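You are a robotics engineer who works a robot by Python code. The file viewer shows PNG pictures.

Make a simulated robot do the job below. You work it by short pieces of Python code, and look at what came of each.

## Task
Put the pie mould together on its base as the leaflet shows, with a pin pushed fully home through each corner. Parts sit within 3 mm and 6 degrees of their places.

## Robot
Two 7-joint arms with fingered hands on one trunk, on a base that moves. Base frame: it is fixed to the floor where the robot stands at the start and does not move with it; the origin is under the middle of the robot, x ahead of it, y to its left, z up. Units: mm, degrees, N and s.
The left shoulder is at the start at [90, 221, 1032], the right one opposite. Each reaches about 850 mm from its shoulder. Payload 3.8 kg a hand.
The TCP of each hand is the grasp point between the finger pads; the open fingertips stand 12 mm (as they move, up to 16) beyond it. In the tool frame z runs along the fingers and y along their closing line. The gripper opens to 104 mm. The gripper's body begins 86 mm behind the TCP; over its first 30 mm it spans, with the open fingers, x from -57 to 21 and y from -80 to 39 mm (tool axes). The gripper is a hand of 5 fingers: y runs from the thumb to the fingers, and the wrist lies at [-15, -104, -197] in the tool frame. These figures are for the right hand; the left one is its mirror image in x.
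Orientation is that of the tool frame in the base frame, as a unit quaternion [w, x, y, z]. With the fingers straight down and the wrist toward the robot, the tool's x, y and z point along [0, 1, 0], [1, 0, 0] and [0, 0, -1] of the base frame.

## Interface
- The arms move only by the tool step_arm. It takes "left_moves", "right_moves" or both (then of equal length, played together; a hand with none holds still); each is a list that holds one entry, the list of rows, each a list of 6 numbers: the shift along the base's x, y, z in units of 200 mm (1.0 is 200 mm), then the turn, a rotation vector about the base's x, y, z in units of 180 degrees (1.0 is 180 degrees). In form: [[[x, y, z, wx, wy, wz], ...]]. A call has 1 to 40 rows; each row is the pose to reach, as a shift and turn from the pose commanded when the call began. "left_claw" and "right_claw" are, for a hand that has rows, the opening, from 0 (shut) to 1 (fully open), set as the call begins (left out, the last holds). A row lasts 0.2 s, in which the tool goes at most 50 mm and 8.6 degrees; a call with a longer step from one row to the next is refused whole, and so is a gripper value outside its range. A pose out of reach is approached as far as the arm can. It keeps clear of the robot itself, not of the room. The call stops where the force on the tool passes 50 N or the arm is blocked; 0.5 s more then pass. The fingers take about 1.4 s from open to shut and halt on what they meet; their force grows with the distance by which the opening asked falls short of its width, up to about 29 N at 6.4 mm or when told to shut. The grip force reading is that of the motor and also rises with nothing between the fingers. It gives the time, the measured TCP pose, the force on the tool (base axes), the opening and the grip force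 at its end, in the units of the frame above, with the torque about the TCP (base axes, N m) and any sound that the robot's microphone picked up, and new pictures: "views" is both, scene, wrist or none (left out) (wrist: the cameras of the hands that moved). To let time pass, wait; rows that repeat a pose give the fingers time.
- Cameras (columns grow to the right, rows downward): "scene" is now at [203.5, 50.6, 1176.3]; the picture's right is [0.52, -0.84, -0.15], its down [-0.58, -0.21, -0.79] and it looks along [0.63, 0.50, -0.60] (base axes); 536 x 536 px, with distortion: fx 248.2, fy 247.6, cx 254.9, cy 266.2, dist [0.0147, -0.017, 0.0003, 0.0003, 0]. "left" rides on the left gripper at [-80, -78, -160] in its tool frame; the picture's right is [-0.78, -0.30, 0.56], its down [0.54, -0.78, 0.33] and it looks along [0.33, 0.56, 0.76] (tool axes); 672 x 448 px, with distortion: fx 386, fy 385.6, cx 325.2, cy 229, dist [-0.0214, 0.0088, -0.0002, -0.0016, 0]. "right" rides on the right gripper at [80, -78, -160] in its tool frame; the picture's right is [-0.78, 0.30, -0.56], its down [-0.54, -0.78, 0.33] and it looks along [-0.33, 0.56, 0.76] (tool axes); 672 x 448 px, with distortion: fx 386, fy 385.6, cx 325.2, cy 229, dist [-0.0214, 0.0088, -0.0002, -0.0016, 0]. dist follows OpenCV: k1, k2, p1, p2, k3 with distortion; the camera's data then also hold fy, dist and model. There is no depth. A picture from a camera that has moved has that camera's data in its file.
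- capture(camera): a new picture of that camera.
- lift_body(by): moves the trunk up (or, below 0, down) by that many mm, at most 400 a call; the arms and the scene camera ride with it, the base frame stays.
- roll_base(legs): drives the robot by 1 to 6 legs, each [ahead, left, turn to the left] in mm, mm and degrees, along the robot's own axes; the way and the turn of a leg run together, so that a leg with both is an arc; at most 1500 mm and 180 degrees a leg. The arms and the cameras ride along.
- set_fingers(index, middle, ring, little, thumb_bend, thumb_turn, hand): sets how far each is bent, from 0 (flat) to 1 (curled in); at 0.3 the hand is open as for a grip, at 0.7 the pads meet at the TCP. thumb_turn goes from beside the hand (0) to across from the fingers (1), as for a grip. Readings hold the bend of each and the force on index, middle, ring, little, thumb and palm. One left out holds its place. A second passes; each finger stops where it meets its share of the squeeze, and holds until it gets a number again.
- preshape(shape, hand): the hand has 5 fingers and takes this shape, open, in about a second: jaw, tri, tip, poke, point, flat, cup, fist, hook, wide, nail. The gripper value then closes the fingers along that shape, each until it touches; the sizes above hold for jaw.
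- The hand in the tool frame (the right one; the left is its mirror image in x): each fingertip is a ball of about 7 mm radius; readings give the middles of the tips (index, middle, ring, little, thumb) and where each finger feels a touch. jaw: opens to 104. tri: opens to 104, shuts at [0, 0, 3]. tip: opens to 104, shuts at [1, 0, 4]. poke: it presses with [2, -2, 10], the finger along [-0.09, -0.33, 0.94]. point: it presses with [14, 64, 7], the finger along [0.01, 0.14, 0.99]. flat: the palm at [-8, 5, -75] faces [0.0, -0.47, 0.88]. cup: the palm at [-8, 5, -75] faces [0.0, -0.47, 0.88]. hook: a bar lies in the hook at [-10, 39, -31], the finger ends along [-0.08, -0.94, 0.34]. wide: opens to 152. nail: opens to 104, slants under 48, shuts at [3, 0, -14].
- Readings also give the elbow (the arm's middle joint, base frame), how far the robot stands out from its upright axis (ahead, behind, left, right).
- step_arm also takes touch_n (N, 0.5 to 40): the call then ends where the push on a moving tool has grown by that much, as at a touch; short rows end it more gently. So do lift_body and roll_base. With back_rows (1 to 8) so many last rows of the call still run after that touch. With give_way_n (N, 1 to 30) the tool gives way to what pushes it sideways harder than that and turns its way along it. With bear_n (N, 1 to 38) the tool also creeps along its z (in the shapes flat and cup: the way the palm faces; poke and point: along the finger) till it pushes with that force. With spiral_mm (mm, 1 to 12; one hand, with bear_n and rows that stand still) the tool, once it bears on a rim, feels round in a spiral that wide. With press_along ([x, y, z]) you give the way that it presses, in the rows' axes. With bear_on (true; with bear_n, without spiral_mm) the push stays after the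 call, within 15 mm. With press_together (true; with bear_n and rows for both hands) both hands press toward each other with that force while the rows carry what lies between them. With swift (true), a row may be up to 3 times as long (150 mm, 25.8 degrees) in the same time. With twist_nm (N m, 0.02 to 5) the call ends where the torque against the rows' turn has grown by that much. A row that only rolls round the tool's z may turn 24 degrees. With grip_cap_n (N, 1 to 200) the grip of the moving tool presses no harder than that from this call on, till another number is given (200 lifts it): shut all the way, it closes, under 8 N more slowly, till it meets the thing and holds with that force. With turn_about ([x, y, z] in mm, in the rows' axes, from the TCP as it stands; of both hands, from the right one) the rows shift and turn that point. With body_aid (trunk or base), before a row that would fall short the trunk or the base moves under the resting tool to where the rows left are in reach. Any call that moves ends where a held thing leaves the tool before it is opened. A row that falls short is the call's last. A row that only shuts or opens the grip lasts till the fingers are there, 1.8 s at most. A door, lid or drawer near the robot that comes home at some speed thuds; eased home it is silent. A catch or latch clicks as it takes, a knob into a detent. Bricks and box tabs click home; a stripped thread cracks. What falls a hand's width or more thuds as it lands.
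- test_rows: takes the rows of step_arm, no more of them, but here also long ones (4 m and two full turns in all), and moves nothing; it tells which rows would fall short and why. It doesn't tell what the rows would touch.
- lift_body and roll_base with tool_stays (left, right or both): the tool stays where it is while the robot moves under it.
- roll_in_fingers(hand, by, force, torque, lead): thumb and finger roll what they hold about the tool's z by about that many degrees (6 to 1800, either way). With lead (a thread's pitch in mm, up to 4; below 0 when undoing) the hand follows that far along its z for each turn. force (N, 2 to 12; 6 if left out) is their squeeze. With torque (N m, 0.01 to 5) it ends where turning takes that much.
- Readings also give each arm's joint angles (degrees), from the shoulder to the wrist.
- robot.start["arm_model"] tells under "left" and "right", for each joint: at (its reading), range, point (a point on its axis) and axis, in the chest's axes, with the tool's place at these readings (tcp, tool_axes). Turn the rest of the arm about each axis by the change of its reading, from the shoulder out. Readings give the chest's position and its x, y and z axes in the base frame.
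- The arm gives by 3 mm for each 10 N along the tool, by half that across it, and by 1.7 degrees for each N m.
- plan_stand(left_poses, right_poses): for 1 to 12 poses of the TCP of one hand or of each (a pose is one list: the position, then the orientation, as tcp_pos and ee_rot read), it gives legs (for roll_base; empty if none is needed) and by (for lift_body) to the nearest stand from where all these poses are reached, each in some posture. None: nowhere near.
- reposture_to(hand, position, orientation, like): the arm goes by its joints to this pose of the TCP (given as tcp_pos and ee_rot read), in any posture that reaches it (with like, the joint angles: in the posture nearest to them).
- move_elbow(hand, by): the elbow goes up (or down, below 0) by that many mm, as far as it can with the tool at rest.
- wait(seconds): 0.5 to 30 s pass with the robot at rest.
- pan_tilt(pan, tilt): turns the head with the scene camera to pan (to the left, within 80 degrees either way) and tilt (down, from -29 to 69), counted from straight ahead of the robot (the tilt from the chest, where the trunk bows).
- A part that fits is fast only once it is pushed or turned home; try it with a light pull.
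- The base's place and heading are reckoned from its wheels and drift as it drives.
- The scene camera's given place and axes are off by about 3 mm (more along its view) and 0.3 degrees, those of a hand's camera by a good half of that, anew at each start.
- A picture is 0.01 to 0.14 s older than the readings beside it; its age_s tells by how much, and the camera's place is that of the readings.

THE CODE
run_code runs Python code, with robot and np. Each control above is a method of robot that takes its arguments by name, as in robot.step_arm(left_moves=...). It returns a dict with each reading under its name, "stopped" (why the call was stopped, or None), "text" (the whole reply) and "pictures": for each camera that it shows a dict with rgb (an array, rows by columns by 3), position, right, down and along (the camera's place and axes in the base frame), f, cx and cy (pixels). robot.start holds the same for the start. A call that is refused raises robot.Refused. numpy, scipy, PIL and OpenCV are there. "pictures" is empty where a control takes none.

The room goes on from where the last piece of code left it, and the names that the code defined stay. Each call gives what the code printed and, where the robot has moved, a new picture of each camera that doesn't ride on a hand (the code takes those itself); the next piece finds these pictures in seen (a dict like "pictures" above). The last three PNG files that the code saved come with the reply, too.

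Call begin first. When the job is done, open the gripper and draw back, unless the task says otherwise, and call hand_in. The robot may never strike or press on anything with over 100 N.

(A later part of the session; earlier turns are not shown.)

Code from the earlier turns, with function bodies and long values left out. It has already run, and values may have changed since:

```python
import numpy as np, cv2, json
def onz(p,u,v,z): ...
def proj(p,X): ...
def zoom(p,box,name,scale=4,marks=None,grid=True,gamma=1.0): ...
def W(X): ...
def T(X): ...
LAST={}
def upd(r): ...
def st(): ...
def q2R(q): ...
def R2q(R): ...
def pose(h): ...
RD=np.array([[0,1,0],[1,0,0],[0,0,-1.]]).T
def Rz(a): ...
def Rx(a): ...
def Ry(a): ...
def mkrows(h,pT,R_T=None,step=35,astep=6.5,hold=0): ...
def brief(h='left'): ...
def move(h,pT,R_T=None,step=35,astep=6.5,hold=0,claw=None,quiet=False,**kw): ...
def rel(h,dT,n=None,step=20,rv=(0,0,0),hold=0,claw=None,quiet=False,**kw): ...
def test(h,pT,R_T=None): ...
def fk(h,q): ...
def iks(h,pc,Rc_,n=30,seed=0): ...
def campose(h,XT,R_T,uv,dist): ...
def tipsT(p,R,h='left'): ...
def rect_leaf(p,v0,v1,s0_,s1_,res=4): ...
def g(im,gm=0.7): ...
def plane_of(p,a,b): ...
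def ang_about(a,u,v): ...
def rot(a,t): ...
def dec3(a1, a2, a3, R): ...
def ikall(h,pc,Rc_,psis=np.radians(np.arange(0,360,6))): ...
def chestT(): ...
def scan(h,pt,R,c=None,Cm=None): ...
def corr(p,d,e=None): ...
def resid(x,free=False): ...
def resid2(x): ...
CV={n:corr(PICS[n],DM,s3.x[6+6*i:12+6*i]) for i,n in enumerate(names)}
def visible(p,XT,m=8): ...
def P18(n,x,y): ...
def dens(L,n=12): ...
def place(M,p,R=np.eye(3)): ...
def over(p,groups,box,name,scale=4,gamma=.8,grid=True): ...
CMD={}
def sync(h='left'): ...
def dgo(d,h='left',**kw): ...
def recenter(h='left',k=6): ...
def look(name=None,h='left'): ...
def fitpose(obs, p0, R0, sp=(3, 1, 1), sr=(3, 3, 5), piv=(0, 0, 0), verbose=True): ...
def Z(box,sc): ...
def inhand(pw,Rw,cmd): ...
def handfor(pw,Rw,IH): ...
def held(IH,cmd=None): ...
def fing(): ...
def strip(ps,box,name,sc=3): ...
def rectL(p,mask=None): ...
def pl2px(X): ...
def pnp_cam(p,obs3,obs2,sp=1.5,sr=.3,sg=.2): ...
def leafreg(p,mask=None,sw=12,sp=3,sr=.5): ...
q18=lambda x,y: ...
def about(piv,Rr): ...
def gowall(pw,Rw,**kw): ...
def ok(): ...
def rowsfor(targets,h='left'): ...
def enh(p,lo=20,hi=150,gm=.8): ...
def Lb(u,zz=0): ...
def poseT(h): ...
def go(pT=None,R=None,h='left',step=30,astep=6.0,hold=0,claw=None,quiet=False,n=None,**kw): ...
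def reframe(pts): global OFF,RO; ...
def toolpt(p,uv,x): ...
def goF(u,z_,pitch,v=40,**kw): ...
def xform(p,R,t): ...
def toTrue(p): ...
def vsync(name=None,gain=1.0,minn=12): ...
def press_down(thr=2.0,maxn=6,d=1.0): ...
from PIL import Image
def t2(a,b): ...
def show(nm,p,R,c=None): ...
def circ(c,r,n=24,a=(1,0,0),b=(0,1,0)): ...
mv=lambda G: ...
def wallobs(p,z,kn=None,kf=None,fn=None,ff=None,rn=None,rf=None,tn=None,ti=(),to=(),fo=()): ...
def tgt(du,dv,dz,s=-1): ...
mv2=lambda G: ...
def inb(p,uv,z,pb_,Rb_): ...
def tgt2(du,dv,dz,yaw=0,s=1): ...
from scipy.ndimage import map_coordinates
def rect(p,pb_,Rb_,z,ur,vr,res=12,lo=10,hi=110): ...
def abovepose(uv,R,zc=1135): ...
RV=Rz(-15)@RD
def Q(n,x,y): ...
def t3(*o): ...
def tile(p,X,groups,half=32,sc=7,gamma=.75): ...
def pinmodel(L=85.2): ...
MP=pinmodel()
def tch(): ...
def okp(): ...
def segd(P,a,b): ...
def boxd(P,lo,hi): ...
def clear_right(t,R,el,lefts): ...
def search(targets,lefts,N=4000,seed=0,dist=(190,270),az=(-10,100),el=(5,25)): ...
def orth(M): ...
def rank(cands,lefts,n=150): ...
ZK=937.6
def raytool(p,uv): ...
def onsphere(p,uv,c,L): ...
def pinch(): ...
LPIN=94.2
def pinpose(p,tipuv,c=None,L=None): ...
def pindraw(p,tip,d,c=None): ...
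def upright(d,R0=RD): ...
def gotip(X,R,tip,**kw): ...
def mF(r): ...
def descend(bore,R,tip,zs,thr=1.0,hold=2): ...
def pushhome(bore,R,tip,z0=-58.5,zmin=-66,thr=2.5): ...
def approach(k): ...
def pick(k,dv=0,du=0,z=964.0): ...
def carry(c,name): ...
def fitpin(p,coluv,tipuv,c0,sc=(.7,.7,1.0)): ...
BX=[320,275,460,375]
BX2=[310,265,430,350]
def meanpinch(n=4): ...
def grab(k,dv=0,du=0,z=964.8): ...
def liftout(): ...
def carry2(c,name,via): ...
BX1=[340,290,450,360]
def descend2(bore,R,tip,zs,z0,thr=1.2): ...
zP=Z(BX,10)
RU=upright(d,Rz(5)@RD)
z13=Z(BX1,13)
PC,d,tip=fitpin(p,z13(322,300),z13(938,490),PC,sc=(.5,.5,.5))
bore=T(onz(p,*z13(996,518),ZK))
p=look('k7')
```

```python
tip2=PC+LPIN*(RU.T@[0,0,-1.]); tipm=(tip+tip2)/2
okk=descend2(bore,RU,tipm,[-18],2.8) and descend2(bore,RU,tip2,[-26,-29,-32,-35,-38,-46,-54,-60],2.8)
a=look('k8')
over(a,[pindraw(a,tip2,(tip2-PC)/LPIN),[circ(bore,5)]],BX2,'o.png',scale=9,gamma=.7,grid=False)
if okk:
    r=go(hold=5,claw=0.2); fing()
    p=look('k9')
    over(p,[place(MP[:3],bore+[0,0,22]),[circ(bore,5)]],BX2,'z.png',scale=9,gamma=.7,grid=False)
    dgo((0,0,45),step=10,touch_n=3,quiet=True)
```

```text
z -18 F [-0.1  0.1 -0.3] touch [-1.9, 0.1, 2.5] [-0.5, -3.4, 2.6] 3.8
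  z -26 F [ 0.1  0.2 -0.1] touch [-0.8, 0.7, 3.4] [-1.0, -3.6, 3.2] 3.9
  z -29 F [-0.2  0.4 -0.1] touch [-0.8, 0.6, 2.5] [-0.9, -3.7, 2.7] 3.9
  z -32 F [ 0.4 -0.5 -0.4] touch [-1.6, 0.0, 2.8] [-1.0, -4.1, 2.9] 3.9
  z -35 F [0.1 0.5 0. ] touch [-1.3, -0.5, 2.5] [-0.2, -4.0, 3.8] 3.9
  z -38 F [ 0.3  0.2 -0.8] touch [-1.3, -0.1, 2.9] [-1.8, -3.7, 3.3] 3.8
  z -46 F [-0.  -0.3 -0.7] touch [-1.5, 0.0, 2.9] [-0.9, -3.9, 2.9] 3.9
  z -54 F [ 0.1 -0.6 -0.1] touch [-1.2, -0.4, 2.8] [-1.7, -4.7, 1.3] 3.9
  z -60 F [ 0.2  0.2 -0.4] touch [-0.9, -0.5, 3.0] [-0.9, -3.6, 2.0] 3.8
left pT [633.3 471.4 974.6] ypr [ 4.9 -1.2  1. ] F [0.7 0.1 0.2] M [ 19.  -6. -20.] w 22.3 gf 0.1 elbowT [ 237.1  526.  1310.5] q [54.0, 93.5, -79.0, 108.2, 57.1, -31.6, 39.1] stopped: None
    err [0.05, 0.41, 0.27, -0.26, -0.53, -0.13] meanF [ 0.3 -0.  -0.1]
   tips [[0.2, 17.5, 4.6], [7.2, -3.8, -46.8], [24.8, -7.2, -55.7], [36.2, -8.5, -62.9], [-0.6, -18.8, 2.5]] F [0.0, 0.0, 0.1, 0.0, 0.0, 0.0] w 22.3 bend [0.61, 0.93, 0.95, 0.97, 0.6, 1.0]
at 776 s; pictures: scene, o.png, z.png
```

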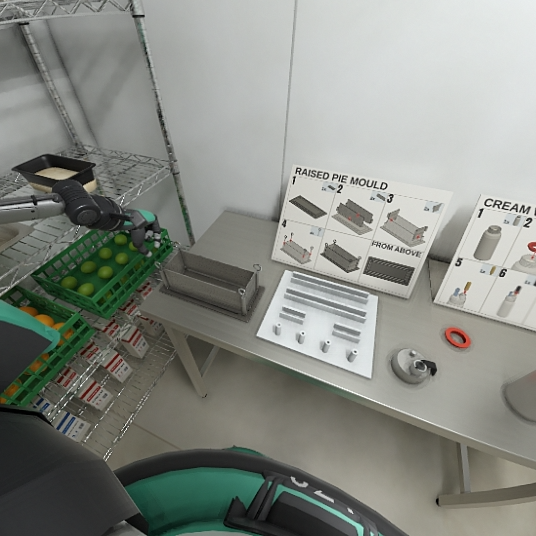

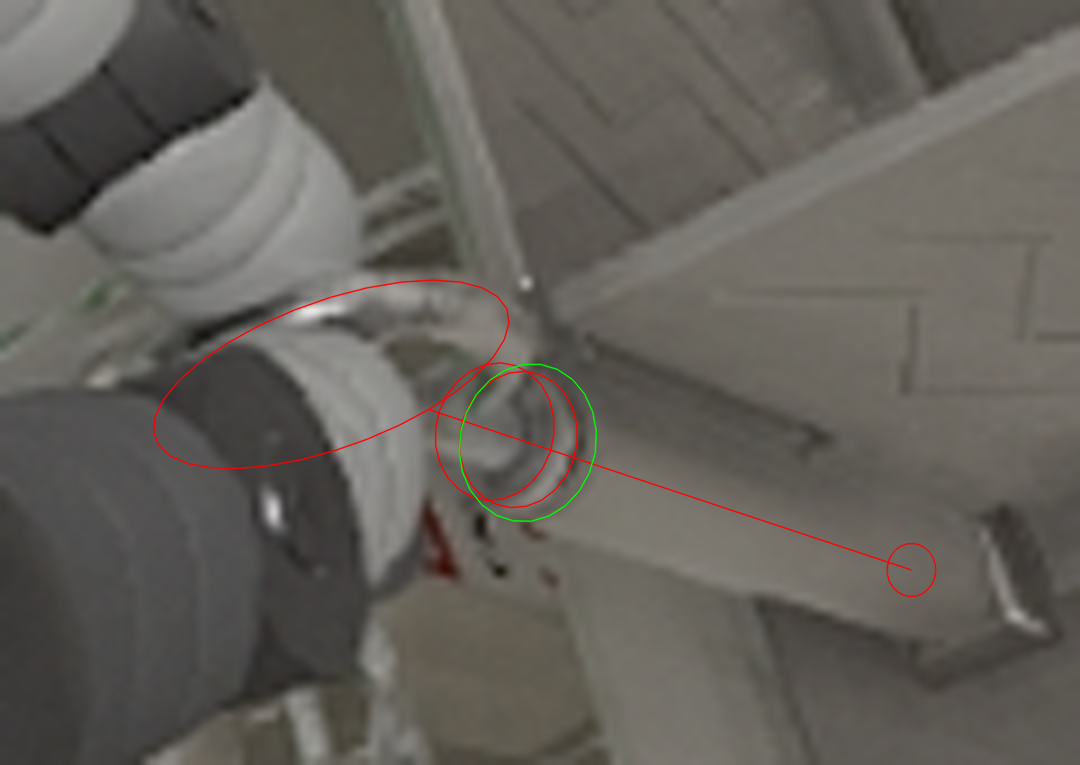

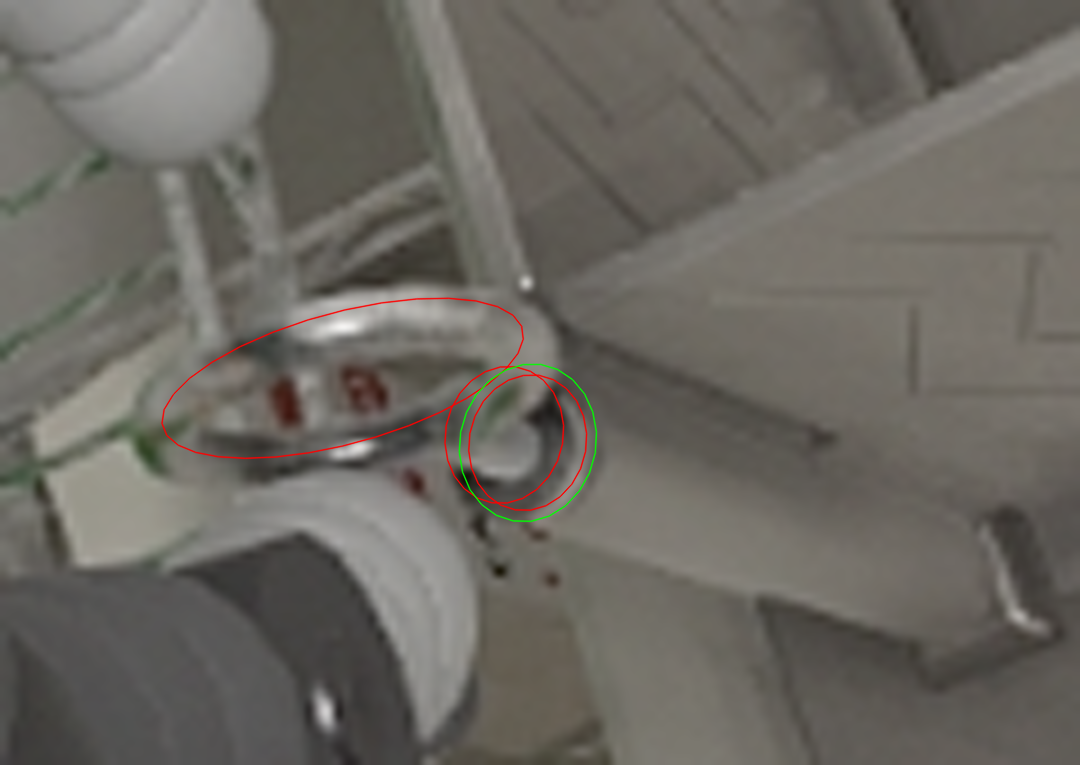

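```python
dgo((0,0,15),quiet=True)
CORN2={'NL':(631.5,470.8),'FL':(724,470.8),'NR':(633.6,218.7),'FR':(725.8,218.3)}
def rectT(p,c,z,half=22,res=14,gamma=.7):
    a=np.arange(-half,half,1/res);V,U=np.meshgrid(c[1]-a,c[0]-a)
    uv=proj(p,W(np.c_[U.ravel(),V.ravel(),np.full(U.size,z)]))
    im=np.dstack([map_coordinates(p['rgb'][...,k].astype(float),[uv[:,1],uv[:,0]],order=3,mode='constant').reshape(U.shape) for k in range(3)])
    im=(255*np.clip(im/255,0,1)**gamma).astype(np.uint8).copy();m=im.shape[0]//2
    for x in range(0,im.shape[1],14): cv2.circle(im,(x,m),1,(255,0,0),-1)
    return im
def topviews(keys):
    tiles=[]
    for k in keys:
        t=abovepose(CORN2[k],RV,1165)
        go(t,RV,step=30,hold=2,quiet=True)
        p=look('top'+k); tiles.append(rectT(p,CORN2[k],960))
    while len(tiles)<4: tiles.append(tiles[0]*0)
    Image.fromarray(np.vstack([np.hstack(tiles[:2]),np.hstack(tiles[2:])])).save('tops.png')
topviews(['NL','FL','FR','NR'])
```

```text
at 784 s; pictures: scene, tops.png
```

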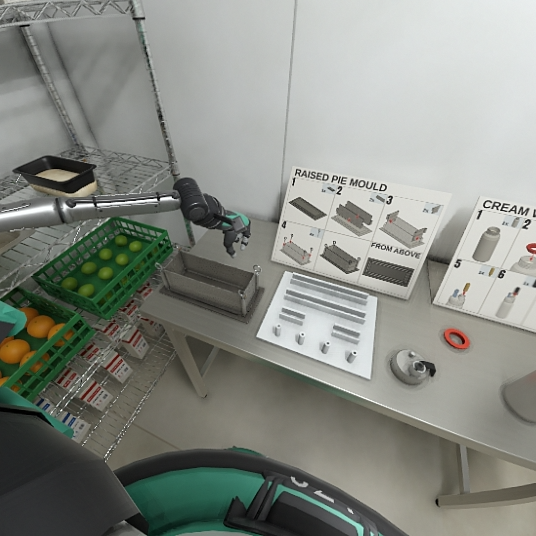

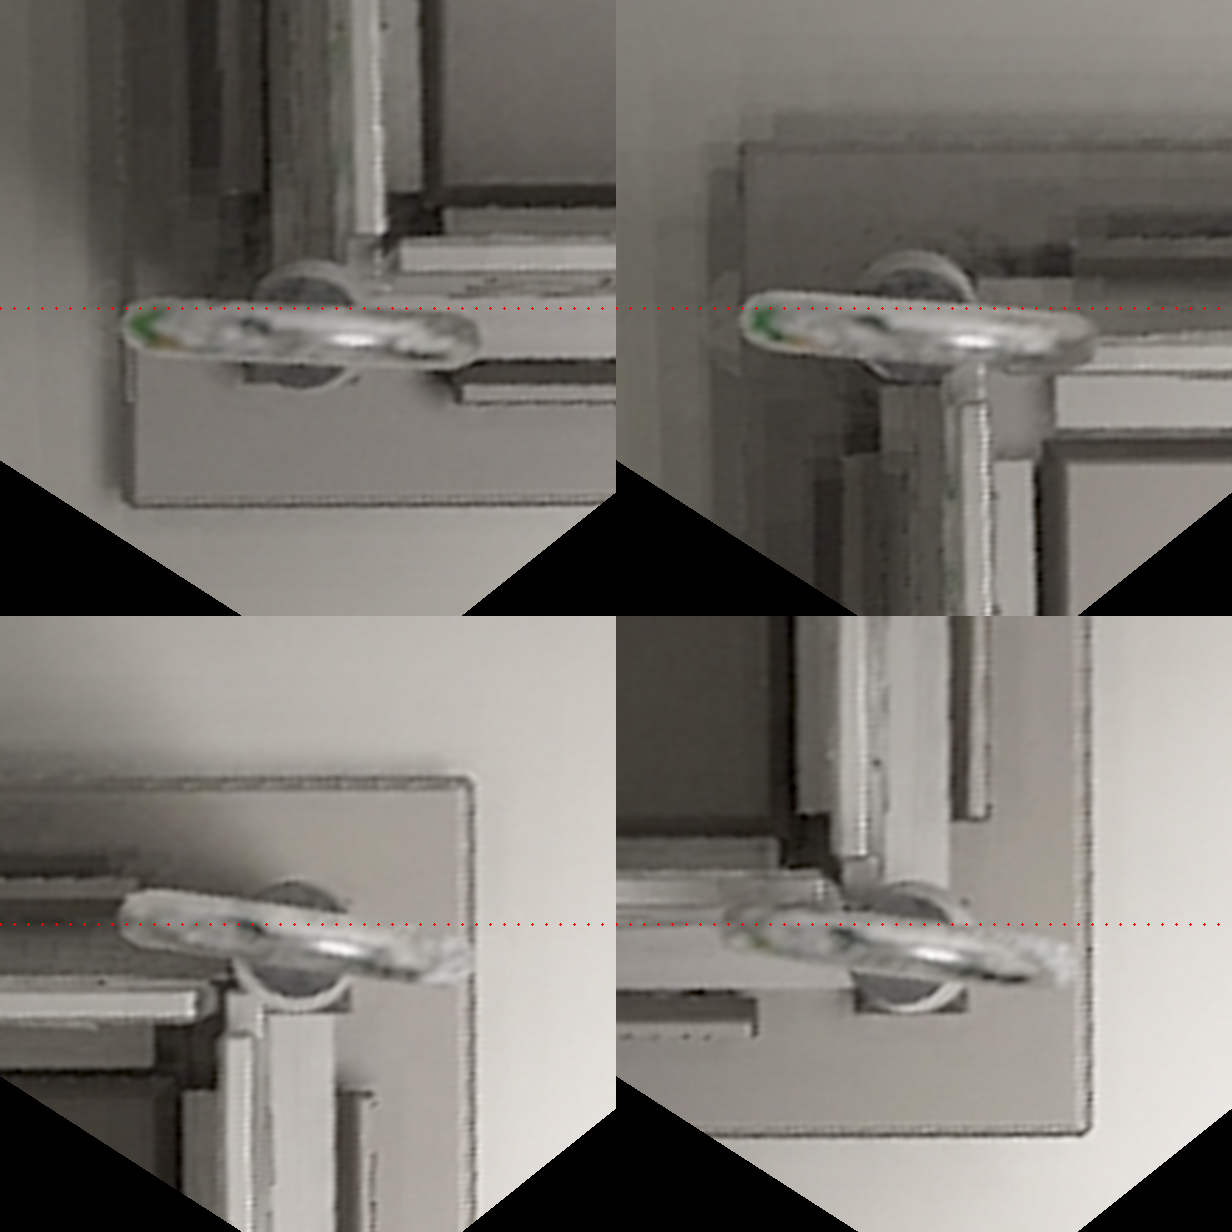

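```python
import inspect
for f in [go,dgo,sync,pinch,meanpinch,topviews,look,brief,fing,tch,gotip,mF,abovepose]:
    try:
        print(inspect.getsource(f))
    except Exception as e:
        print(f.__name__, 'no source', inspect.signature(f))
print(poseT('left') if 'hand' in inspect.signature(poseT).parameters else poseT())
print(CMD)
```

```text
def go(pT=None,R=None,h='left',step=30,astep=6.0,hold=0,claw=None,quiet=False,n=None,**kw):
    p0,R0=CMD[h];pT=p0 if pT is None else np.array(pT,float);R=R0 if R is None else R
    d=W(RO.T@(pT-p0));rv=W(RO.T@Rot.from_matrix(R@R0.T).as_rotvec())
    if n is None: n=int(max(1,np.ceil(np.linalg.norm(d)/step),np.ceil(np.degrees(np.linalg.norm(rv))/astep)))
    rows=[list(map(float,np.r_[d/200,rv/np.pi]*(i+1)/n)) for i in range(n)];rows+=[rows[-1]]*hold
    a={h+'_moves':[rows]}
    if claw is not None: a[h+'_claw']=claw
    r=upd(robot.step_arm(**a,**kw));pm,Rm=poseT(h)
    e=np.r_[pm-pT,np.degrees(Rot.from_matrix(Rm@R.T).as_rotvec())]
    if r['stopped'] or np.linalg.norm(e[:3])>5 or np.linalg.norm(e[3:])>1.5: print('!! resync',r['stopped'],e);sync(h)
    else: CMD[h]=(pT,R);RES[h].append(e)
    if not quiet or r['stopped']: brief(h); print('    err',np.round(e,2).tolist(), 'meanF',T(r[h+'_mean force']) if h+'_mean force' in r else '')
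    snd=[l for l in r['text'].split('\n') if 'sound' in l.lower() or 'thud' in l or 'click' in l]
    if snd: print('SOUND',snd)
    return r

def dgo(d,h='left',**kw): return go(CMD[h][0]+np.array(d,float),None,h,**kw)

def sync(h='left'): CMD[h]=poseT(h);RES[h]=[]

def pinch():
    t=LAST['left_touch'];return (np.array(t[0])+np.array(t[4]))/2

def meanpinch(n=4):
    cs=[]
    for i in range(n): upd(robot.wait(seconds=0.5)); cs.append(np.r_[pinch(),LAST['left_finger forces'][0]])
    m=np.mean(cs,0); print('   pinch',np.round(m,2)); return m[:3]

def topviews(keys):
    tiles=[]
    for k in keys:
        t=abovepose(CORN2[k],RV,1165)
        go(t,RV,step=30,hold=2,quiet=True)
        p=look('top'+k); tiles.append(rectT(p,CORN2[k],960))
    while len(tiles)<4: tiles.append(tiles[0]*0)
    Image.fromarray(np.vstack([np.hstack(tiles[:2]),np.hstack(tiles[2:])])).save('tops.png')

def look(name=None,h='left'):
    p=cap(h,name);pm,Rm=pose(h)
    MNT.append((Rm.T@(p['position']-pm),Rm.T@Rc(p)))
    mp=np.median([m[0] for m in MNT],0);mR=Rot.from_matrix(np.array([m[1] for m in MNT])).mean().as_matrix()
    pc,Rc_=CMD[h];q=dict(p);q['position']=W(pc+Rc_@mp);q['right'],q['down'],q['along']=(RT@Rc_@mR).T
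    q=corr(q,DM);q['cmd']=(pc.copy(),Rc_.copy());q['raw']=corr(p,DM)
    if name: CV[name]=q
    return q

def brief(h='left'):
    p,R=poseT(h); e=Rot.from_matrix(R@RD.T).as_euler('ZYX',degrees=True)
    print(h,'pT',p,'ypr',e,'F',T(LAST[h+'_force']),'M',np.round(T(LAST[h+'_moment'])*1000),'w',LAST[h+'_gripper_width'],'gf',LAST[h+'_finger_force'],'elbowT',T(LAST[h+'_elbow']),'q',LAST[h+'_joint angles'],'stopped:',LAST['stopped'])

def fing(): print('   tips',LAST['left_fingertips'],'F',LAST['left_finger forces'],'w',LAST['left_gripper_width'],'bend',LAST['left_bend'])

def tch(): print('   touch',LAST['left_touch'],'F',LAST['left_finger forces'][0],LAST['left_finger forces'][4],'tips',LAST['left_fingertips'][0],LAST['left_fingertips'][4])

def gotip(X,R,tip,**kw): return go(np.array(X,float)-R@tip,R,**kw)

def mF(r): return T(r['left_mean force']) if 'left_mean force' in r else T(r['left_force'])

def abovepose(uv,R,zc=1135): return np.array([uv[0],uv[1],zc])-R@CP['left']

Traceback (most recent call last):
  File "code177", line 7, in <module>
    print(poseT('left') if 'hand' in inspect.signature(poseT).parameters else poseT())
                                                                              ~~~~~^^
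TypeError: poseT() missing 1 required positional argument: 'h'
at 784 s; pictures: none, as the robot has not moved
```

```python
print(poseT('left'),CMD['left'])
print(CORN2)
topviews(['FR','NR','NL','FL'])
brief()
```

```text
(array([ 729.9,  274.5, 1003.7]), array([[ 0.3,  1. ,  0. ],
       [ 1. , -0.3, -0. ],
       [-0. ,  0. , -1. ]])) (array([ 729.6,  275.8, 1005. ]), array([[ 0.3,  1. ,  0. ],
       [ 1. , -0.3,  0. ],
       [ 0. ,  0. , -1. ]]))
{'NL': (631.5, 470.8), 'FL': (724, 470.8), 'NR': (633.6, 218.7), 'FR': (725.8, 218.3)}
left pT [ 819.1  527.5 1004.2] ypr [-14.9  -0.1  -0.2] F [ 0.3 -0.1  0.5] M [-10.   3.   0.] w 22.2 gf 0.1 elbowT [ 430.6  436.1 1260.2] q [74.1, 48.2, -77.8, 29.5, 111.3, -51.4, -46.0] stopped: None
at 791 s; pictures: scene, tops.png
```

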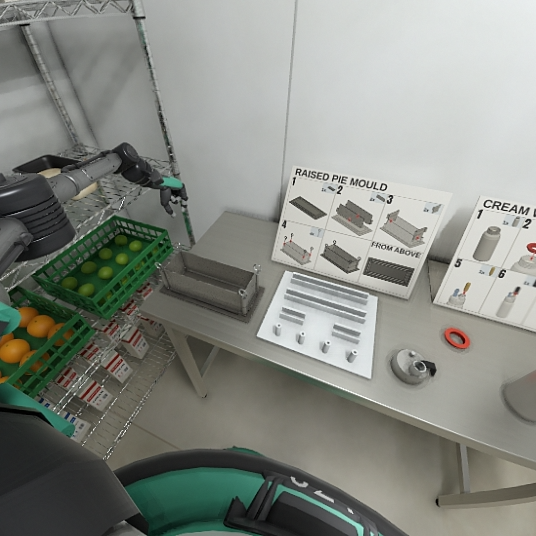

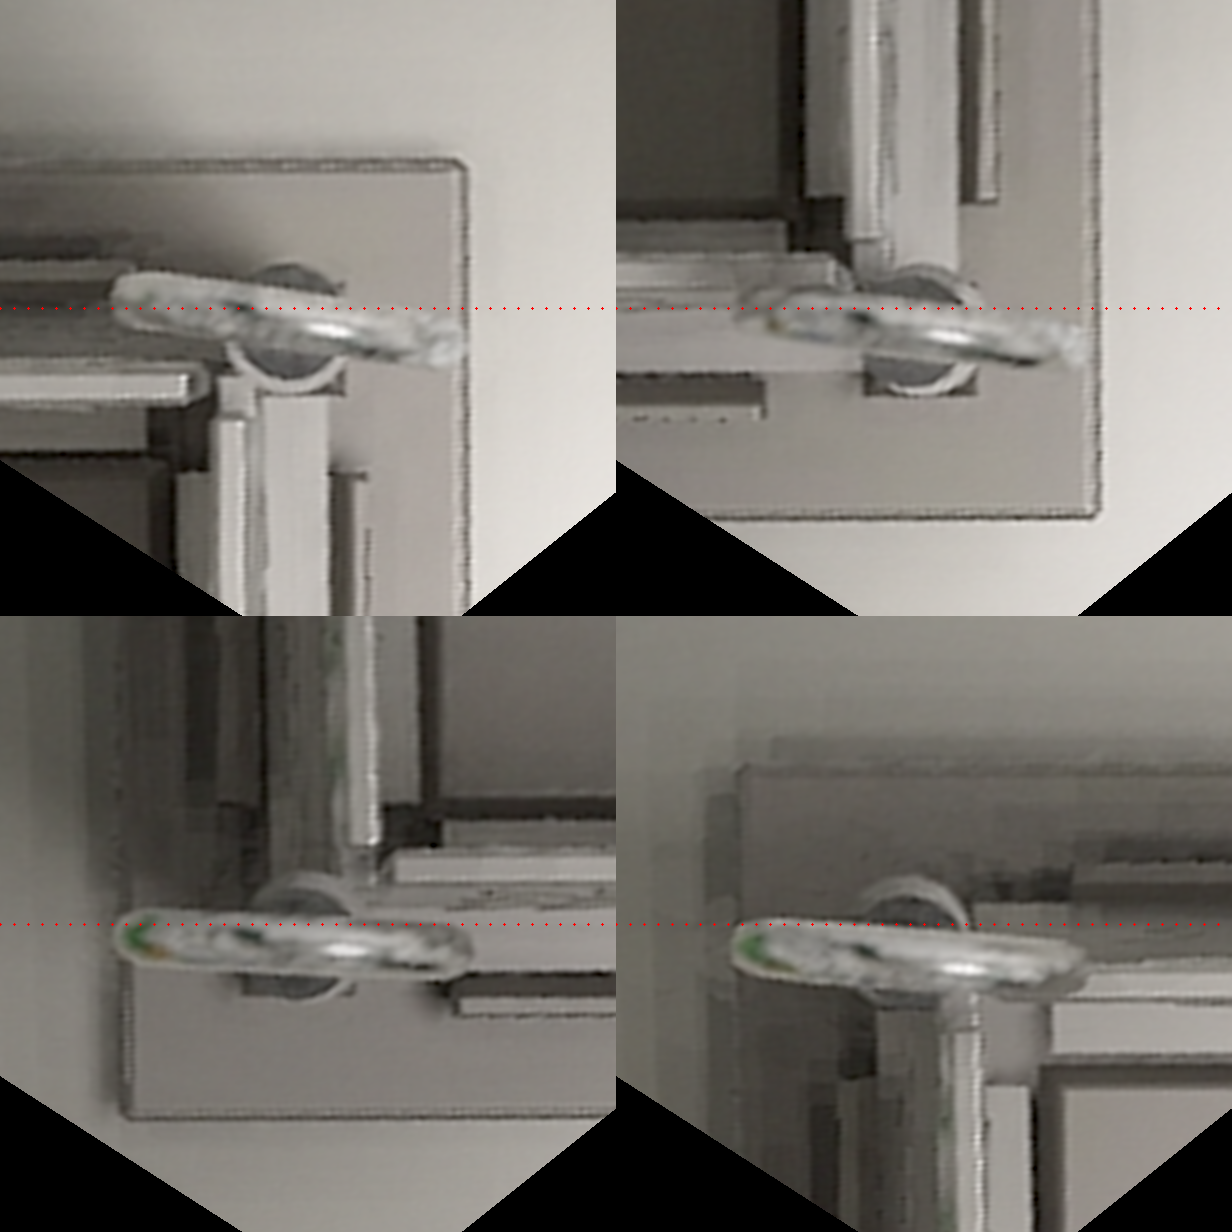

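```python
R6=Rz(4)@RD
go([726,218.3,1005],R6,step=30,hold=1)
r=go(None,None,claw=0,hold=4,grip_cap_n=15);fing()
tp=(np.array(LAST['left_fingertips'][0])+np.array(LAST['left_fingertips'][4]))/2;print(tp)
X=np.array([725.4,218.9,0])-R6@np.array([tp[0],tp[1],0]);print(X)
go([X[0],X[1],988],R6,step=8,hold=3)
p=look('pushFR');Image.fromarray(p['rgb']).save('a.png')
```

```text
left pT [ 726.7  218.3 1005.3] ypr [ 4.  -0.3 -0.1] F [ 0.7  0.1 -0.6] M [  7. -13.   0.] w 22.2 gf 0.0 elbowT [ 405.9  463.3 1273.6] q [78.2, 56.4, -94.3, 107.6, 43.2, -60.4, 69.5] stopped: None
    err [0.67, 0.01, 0.33, -0.03, -0.29, -0.02] meanF 
left pT [ 726.8  218.4 1005.3] ypr [ 3.9 -0.3 -0.1] F [ 0.4  0.8 -0.3] M [13.  7. 20.] w 0.0 gf 14.9 elbowT [ 405.9  463.3 1273.6] q [78.2, 56.4, -94.3, 107.5, 43.3, -60.4, 69.4] stopped: None
    err [0.79, 0.07, 0.33, -0.03, -0.29, -0.11] meanF [ 0.   0.2 -0. ]
   tips [[-1.9, 1.6, 2.8], [7.7, -3.0, -52.5], [24.7, -6.9, -59.9], [36.9, -6.9, -67.0], [1.9, -8.8, 4.4]] F [0.1, 0.1, 0.0, 0.0, 0.1, 0.0] w 0.0 bend [0.7, 0.97, 0.98, 1.0, 0.7, 1.0]
[ 0.  -3.6  3.6]
[729.  219.2   0. ]
left pT [729.7 218.1 986.9] ypr [ 3.9 -0.3 -0.1] F [ 0.4 -0.2  0.9] M [-12. -38.  30.] w 0.0 gf 14.6 elbowT [ 404.8  458.7 1268.5] q [76.3, 55.4, -94.7, 105.6, 41.4, -58.6, 70.2] stopped: None
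    err [0.74, -1.05, -1.08, -0.03, -0.29, -0.11] meanF [ 0.1 -0.4 -0.3]
at 798 s; pictures: scene, a.png
```

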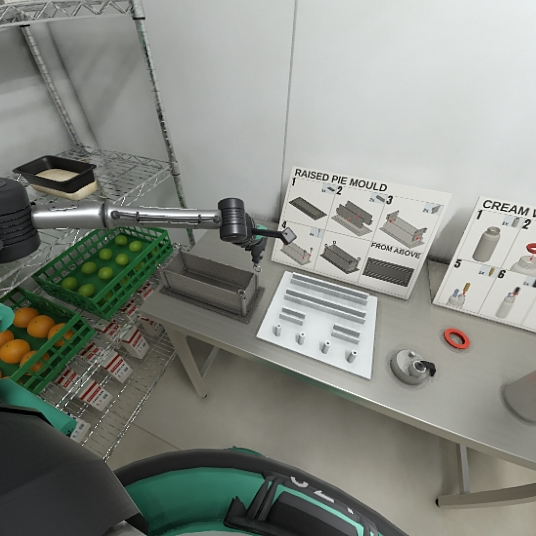

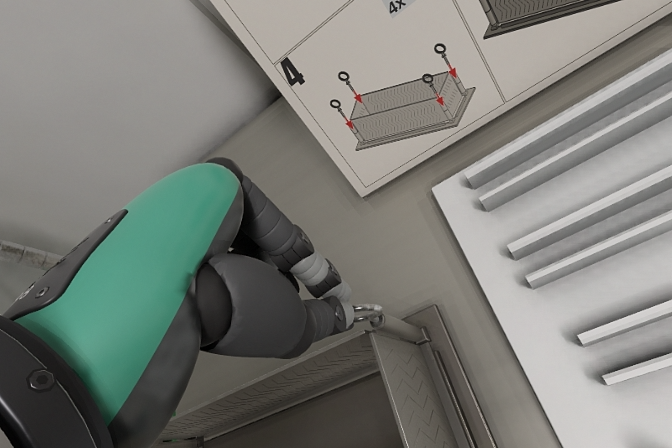

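```python
go([728,218.5,1015],RD,step=15,hold=1,quiet=True)
r=upd(robot.preshape(shape='poke',hand='left'));print(r['text'][:1500]);fing()
```

```text
time_s: 802.1
left_tcp_pos: [631.1, 423.2, 1016.1]
left_ee_rot: [0.003, 0.594, 0.804, 0.002]
left_force: [-0.2, 0.2, -0.3]
left_moment: [-0.03, 0.03, 0.0]
left_gripper_width: 0.0
left_finger_force: 0.1
left_shape: poke
left_bend: [0.65, 0.9, 0.92, 0.93, 1.0, 0.93]
left_finger forces: [0.0, 0.0, 0.1, 0.0, 0.0, 0.0]
left_fingertips: [[-1.5, 8.5, 5.4], [9.7, -3.1, -41.4], [25.1, -7.0, -50.3], [38.4, -8.6, -57.0], [-12.0, 1.9, -38.4]]
left_joint angles: [78.6, 57.5, -93.2, 107.6, 45.9, -58.3, 63.8]
left_elbow: [240.9, 561.4, 1276.0]
right_tcp_pos: [627.5, -33.9, 1270.9]
right_ee_rot: [0.0, 0.593, 0.806, 0.0]
right_force: [0.1, -0.4, 0.4]
right_moment: [0.0, 0.0, -0.01]
right_gripper_width: 103.8
right_finger_force: 0.1
right_shape: jaw
right_bend: [0.3, 0.3, 0.3, 0.3, 0.3, 0.97]
right_finger forces: [0.0, 0.0, 0.0, 0.0, 0.1, 0.0]
right_fingertips: [[6.2, 58.1, 3.1], [-11.1, 59.5, 3.7], [-28.2, 59.5, 0.2], [-42.2, 56.9, -18.1], [0.5, -59.0, 1.9]]
right_joint angles: [69.0, 69.4, -35.1, 133.2, -104.4, 100.3, -126.8]
right_elbow: [467.4, -350.7, 1297.2]
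trunk travel left (down, up): [-387.0, 69.0]
robot x, y, heading: [196.6, 73.4, 17.3]
stands out: [566.0, 378.0, 520.0, 564.0]
chest position: [169.4, 66.9, 1318.5]
chest axes: [[0.9545, 0.2978, -0.0135], [-0.2978, 0.9546, 0.0], [0.0129, 0.004, 0.9999]]
head pan, tilt: [22.1, 45.0]
   tips [[-1.5, 8.5, 5.4], [9.7, -3.1, -41.4], [25.1, -7.0, -50.3], [38.4, -8.6, -57.0], [-12.0, 1.9, -38.4]] F [0.0, 0.0, 0.1, 0.0, 0.0, 0.0] w 0.0 bend [0.65, 0.9, 0.92, 0.93, 1.0, 0.93]
at 802 s; pictures: scene
```

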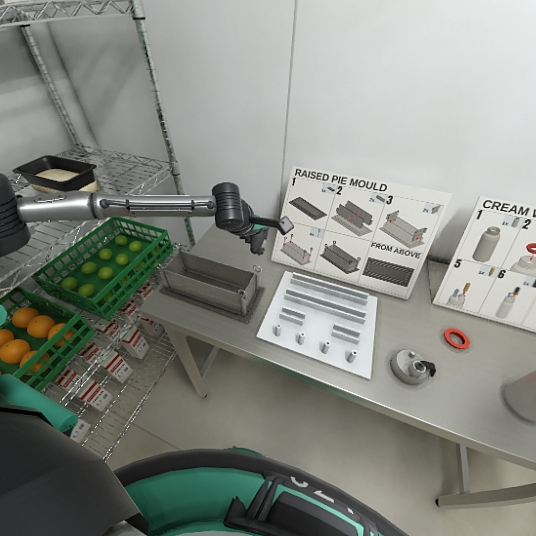

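```python
upd(robot.wait(seconds=1));fing()
go(None,None,claw=0,hold=3,quiet=True);fing()
tip=np.array(LAST['left_fingertips'][0])
gotip([725.4,218.9,972.6+7+7],RD,tip,step=10,hold=3)
p=look('pushFR')
pm,Rm=poseT('left');print(pm+Rm@tip)
im=p['rgb'];uv=proj(p,W(np.array([[725.4,218.9,972.6],pm+Rm@tip])));print(uv)
x,y=uv[0].astype(int)
Image.fromarray(im[y-70:y+70,x-90:x+90]).resize((1080,840),Image.BICUBIC).save('a.png')
```

```text
tips [[-2.0, -0.6, 2.8], [9.3, -3.8, -47.3], [24.1, -6.6, -55.2], [37.1, -8.8, -62.0], [-5.7, -2.8, -41.5]] F [0.1, 0.0, 0.0, 0.0, 0.0, 0.1] w 0.0 bend [0.71, 0.93, 0.95, 0.96, 1.0, 1.0]
   tips [[-2.0, -0.6, 2.8], [9.3, -3.8, -47.3], [24.1, -6.6, -55.2], [37.1, -8.8, -62.0], [-5.7, -2.8, -41.5]] F [0.0, 0.0, 0.0, 0.0, 0.1, 0.1] w 0.0 bend [0.71, 0.93, 0.95, 0.96, 1.0, 1.0]
left pT [725.5 221.5 989. ] ypr [ 0.  -0.4 -0.1] F [-0.   0.5  0.2] M [ 20. -38. -20.] w 0.0 gf 0.0 elbowT [ 397.7  464.3 1270.4] q [77.7, 57.2, -96.2, 106.5, 43.2, -55.4, 66.1] stopped: None
    err [-0.46, 0.58, -0.37, -0.14, -0.35, 0.04] meanF [ 0.   0.2 -0. ]
[725.  219.5 986.2]
[[351.2 302.4]
 [337.2 298.7]]
at 805 s; pictures: scene, a.png
```

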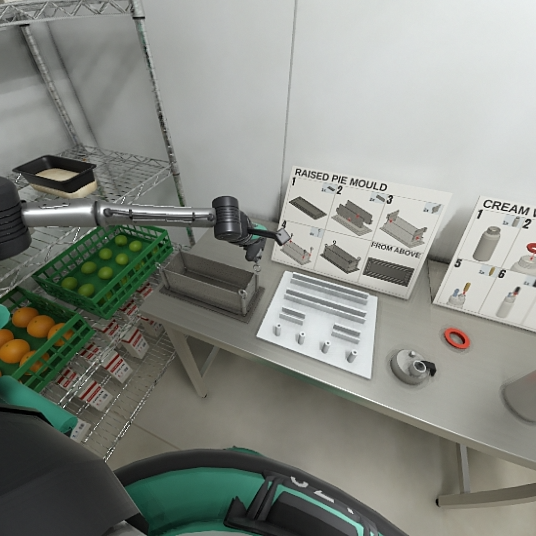

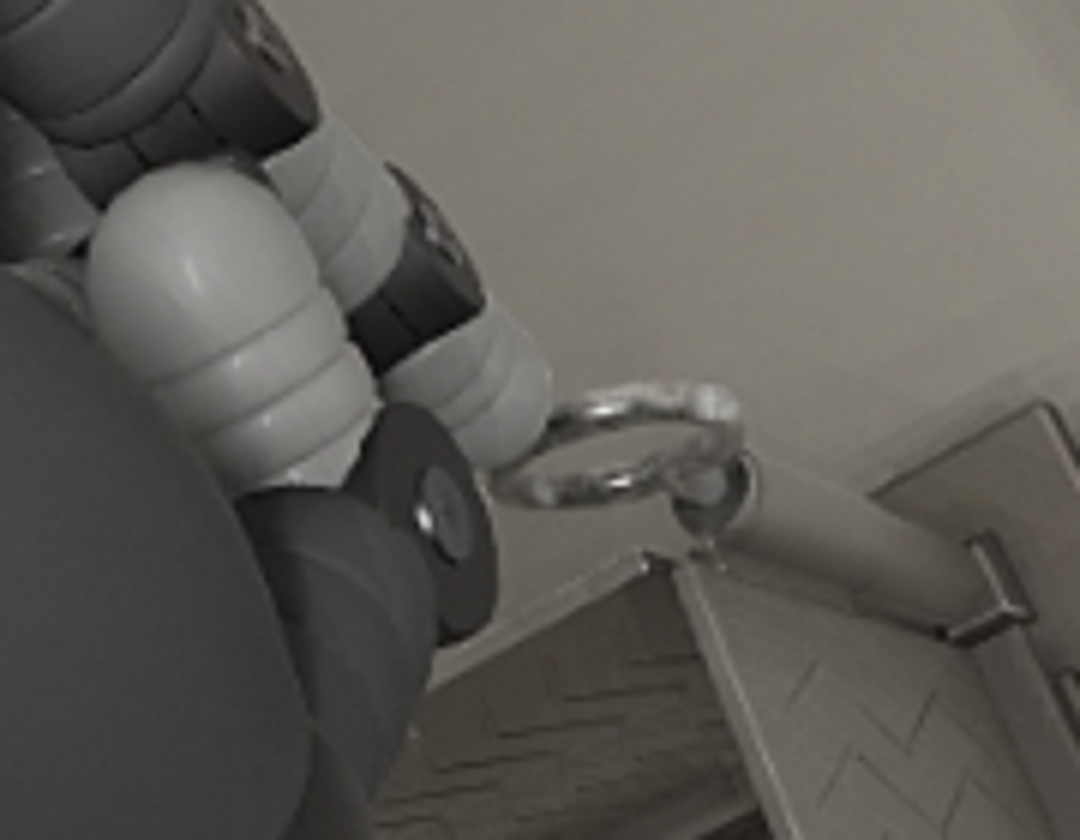

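```python
def tipT():
    pm,Rm=poseT('left');return pm+Rm@np.array(LAST['left_fingertips'][0])
def pushpin(fmax=6.0,zmin=971):
    while True:
        t=tipT()
        st=1.5 if t[2]>982.5 else 0.6
        r=dgo([0,0,-st],n=1,hold=3,quiet=True)
        F=mF(r);t=tipT()
        print('cmdz',round(CMD['left'][0][2],1),'tip',np.round(t,1),'F',np.round(F,1),'ff',LAST['left_finger forces'][0],'touch',LAST.get('left_touch',[None])[0])
        if F[2]>fmax or np.hypot(F[0],F[1])>3.5 or t[2]<zmin or r['stopped']: break
pushpin()
p=look('pushFR2');im=p['rgb'];uv=proj(p,W(np.array([[725.4,218.9,960]])));x,y=uv[0].astype(int)
Image.fromarray(im[y-70:y+70,x-90:x+90]).resize((1080,840),Image.BICUBIC).save('a.png')
```

```text
cmdz 987.9 tip [724.3 219.4 984.9] F [0.3 0.3 0.6] ff 0.0 touch [-0.9, -0.5, 3.0]
cmdz 986.4 tip [725.5 218.9 983. ] F [-0.   0.1  0. ] ff 0.0 touch [-0.9, -0.5, 3.0]
cmdz 984.9 tip [725.6 219.2 981.2] F [-0.3 -0.2  0.1] ff 0.1 touch [-0.9, -0.5, 3.0]
cmdz 984.3 tip [725.5 218.8 982.2] F [0.4 0.  0.1] ff 0.1 touch [-0.9, -0.5, 3.0]
cmdz 983.7 tip [725.5 218.7 981.7] F [-0.3  0.2  0.2] ff 0.1 touch [-0.9, -0.5, 3.0]
cmdz 983.1 tip [726.  219.4 980.8] F [ 0.3 -0.   0.1] ff 0.0 touch [-0.9, -0.5, 3.0]
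cmdz 982.5 tip [726.3 219.3 980.3] F [-0.5  0.2  0.2] ff 0.1 touch [-0.9, -0.5, 3.0]
cmdz 981.9 tip [727.1 218.  979. ] F [-0.   0.2  0.1] ff 0.3 touch [-0.9, -0.5, 3.0]
cmdz 981.3 tip [727.5 219.6 978.5] F [-0.  -0.1  0.9] ff 1.3 touch [-2.9, 0.0, 9.1]
cmdz 980.7 tip [728.6 219.  978.1] F [-0.2 -0.   2.1] ff 2.4 touch [-3.2, 0.0, 8.7]
cmdz 980.1 tip [726.2 218.2 978.5] F [0.1 0.2 3. ] ff 2.5 touch [-2.8, -0.7, 9.0]
cmdz 979.5 tip [728.  218.  978.2] F [ 0.3 -0.1  2.9] ff 3.7 touch [-2.6, 0.0, 7.9]
cmdz 978.9 tip [727.4 218.5 977.8] F [ 0.3 -0.   3.9] ff 4.1 touch [-2.5, -0.7, 7.5]
cmdz 978.3 tip [724.  218.1 978.6] F [0.5 0.  3.6] ff 2.0 touch [-2.8, -3.8, 6.9]
cmdz 977.7 tip [721.6 217.5 978.6] F [2.3 0.2 2.8] ff 4.4 touch [-0.9, -6.0, 6.3]
cmdz 977.1 tip [723.4 218.2 978.6] F [3.7 0.3 4.1] ff 6.1 touch [-1.4, -7.1, 5.5]
Traceback (most recent call last):
  File "code182", line 12, in <module>
    p=look('pushFR2');im=p['rgb'];uv=proj(p,W(np.array([[725.4,218.9,960]])));x,y=uv[0].astype(int)
                                                                              ^^^
TypeError: cannot unpack non-iterable numpy.int64 object
at 822 s; pictures: scene
```

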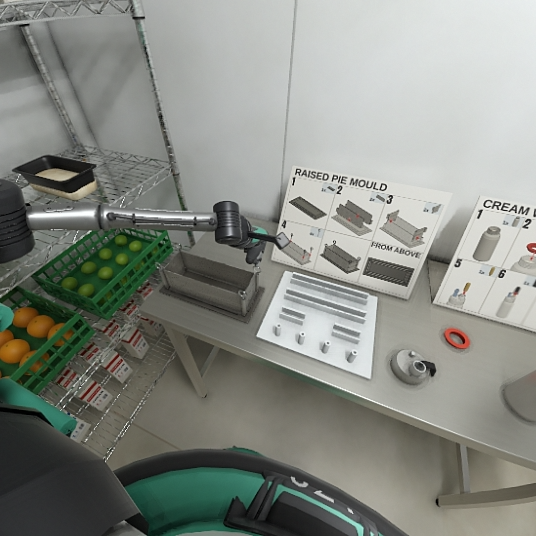

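```python
fing();brief()
def crop(p,X,hw=90,hh=70,sc=6):
    x,y=np.ravel(proj(p,W(np.array([X],float)))).astype(int)
    return Image.fromarray(p['rgb']).crop((x-hw,y-hh,x+hw,y+hh)).resize((2*hw*sc,2*hh*sc),Image.BICUBIC)
crop(CV['pushFR2'],[725.4,218.9,960]).save('a.png')
dgo([0,0,12],step=3,hold=3);fing()
p=look('pushFR3');crop(p,[725.4,218.9,960]).save('b.png')
```

```text
tips [[-3.0, -5.7, -0.4], [9.3, -3.8, -47.3], [24.1, -6.6, -55.2], [37.1, -8.8, -62.0], [-5.7, -2.8, -41.5]] F [6.1, 0.0, 0.1, 0.0, 0.1, 0.0] w 0.0 bend [0.74, 0.93, 0.95, 0.96, 1.0, 1.0]
left pT [729.1 221.2 978.2] ypr [ 0.  -0.6 -0.1] F [3.9 0.1 3.1] M [-18. -26.  20.] w 0.0 gf 0.0 elbowT [ 400.3  461.4 1268.3] q [76.5, 56.6, -96.3, 105.4, 41.8, -54.4, 66.7] stopped: None
left pT [725.7 221.1 988.3] ypr [ 0.  -0.4 -0.1] F [ 0.6 -0.4  0. ] M [22.  4. 10.] w 0.0 gf 0.1 elbowT [ 398.6  466.8 1270.1] q [77.3, 57.1, -95.6, 106.4, 43.1, -55.6, 65.9] stopped: None
    err [-0.26, 0.2, -0.77, -0.14, -0.35, 0.04] meanF [ 0.  -0.3 -0.1]
   tips [[-2.1, 0.8, 3.4], [9.3, -3.8, -47.3], [24.1, -6.6, -55.2], [37.1, -8.8, -62.0], [-5.7, -2.8, -41.5]] F [0.0, 0.0, 0.0, 0.0, 0.0, 0.1] w 0.0 bend [0.71, 0.93, 0.95, 0.96, 1.0, 1.0]
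at 823 s; pictures: scene, a.png, b.png
```

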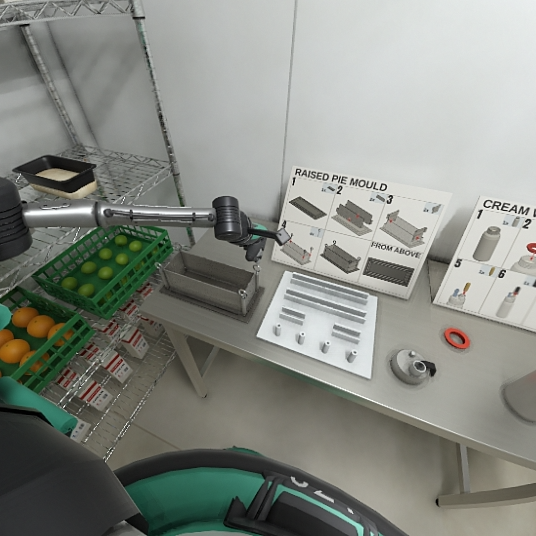

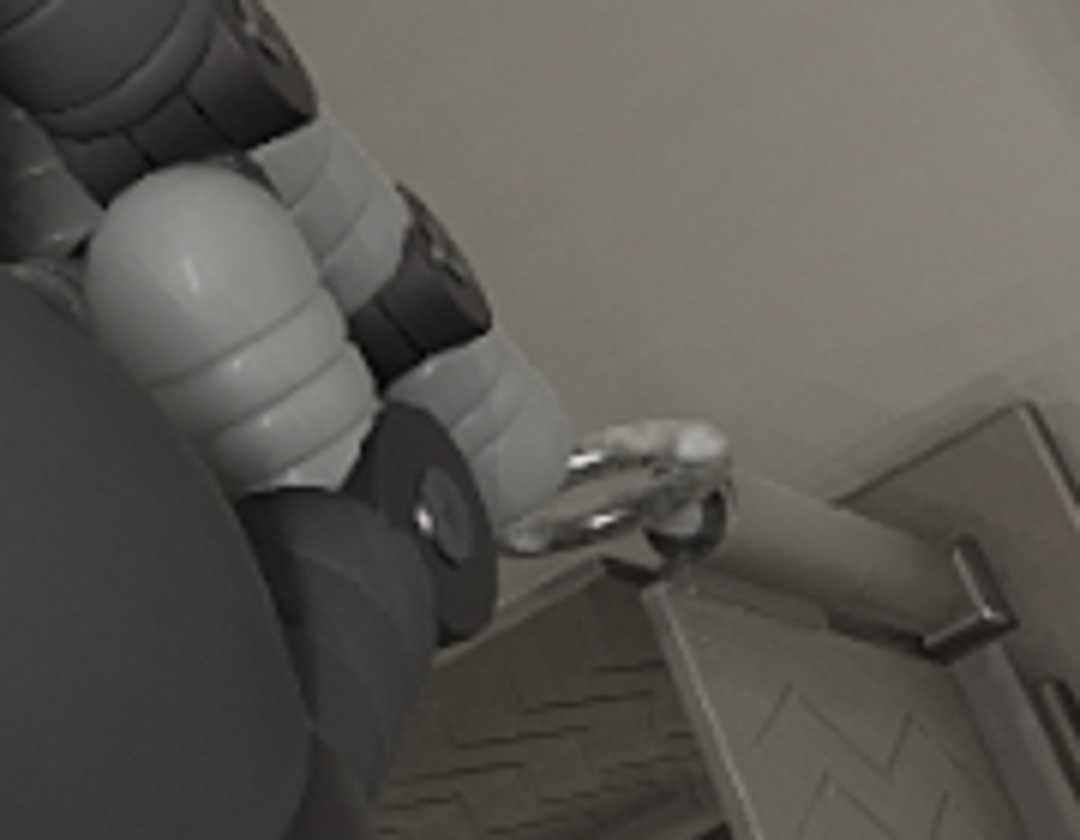

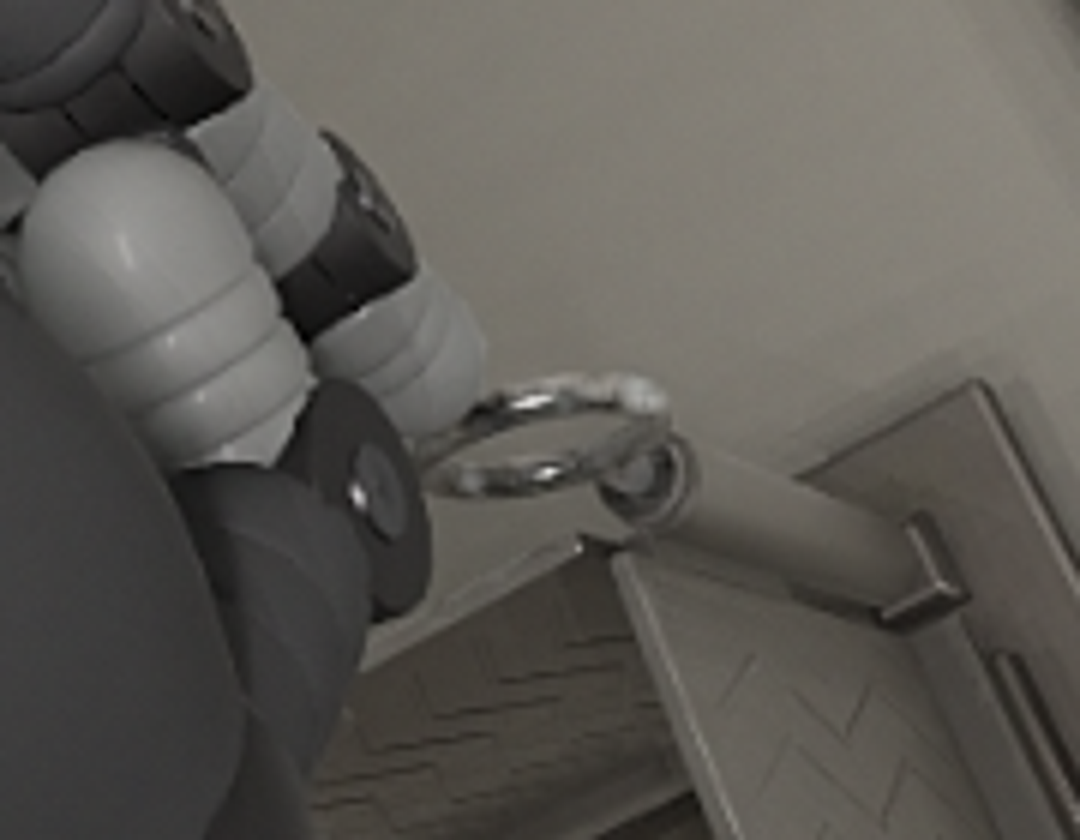

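```python
RK=Ry(-17)@RD
print(RK@np.array([.09,-.33,.94]))
tip=np.array([-2.0,0.0,3.0])
def pushpin(fmax=4.5,zmin=973):
    while True:
        t=tipT()
        st=1.5 if t[2]>981.5 else 0.7
        r=dgo([0,0,-st],n=1,hold=3,quiet=True)
        F=mF(r);t=tipT()
        print('cmdz',round(CMD['left'][0][2],1),'tip',np.round(t,1),'F',np.round(F,1),'ff',LAST['left_finger forces'][0],'touch',LAST.get('left_touch',[None])[0],LAST['left_fingertips'][0])
        if F[2]>fmax or np.hypot(F[0],F[1])>1.8 or t[2]<zmin or r['stopped']: break
dgo([0,0,12],step=12,quiet=True)
gotip([632.6,218.9,1000],RK,tip,step=25,hold=1)
gotip([632.6,218.9,985],RK,tip,step=8,hold=3)
print(tipT())
p=look('pushNR');crop(p,[632.6,218.9,960]).save('a.png')
```

```text
[-0.   0.1 -1. ]
left pT [ 632.   220.3 1001.8] ypr [  0.3 -17.3  -0.4] F [-0.9  0.3 -0.6] M [ 38.  20. -30.] w 0.0 gf 0.1 elbowT [ 323.3  506.6 1270.8] q [67.3, 73.8, -98.9, 134.3, 4.2, -59.9, 90.7] stopped: None
    err [0.25, -0.65, -1.08, -0.4, -0.27, 0.17] meanF 
left pT [631.6 220.3 987.1] ypr [  0.3 -17.2  -0.6] F [-0.3 -0.1 -0.1] M [24. 45. 10.] w 0.0 gf 0.0 elbowT [ 323.3  504.1 1264.7] q [65.5, 72.6, -99.5, 132.5, 1.6, -59.2, 92.3] stopped: None
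    err [-0.17, -0.63, -0.78, -0.55, -0.24, 0.15] meanF [-0.   0.2 -0.2]
[633.3 217.5 984.6]
at 827 s; pictures: scene, a.png
```

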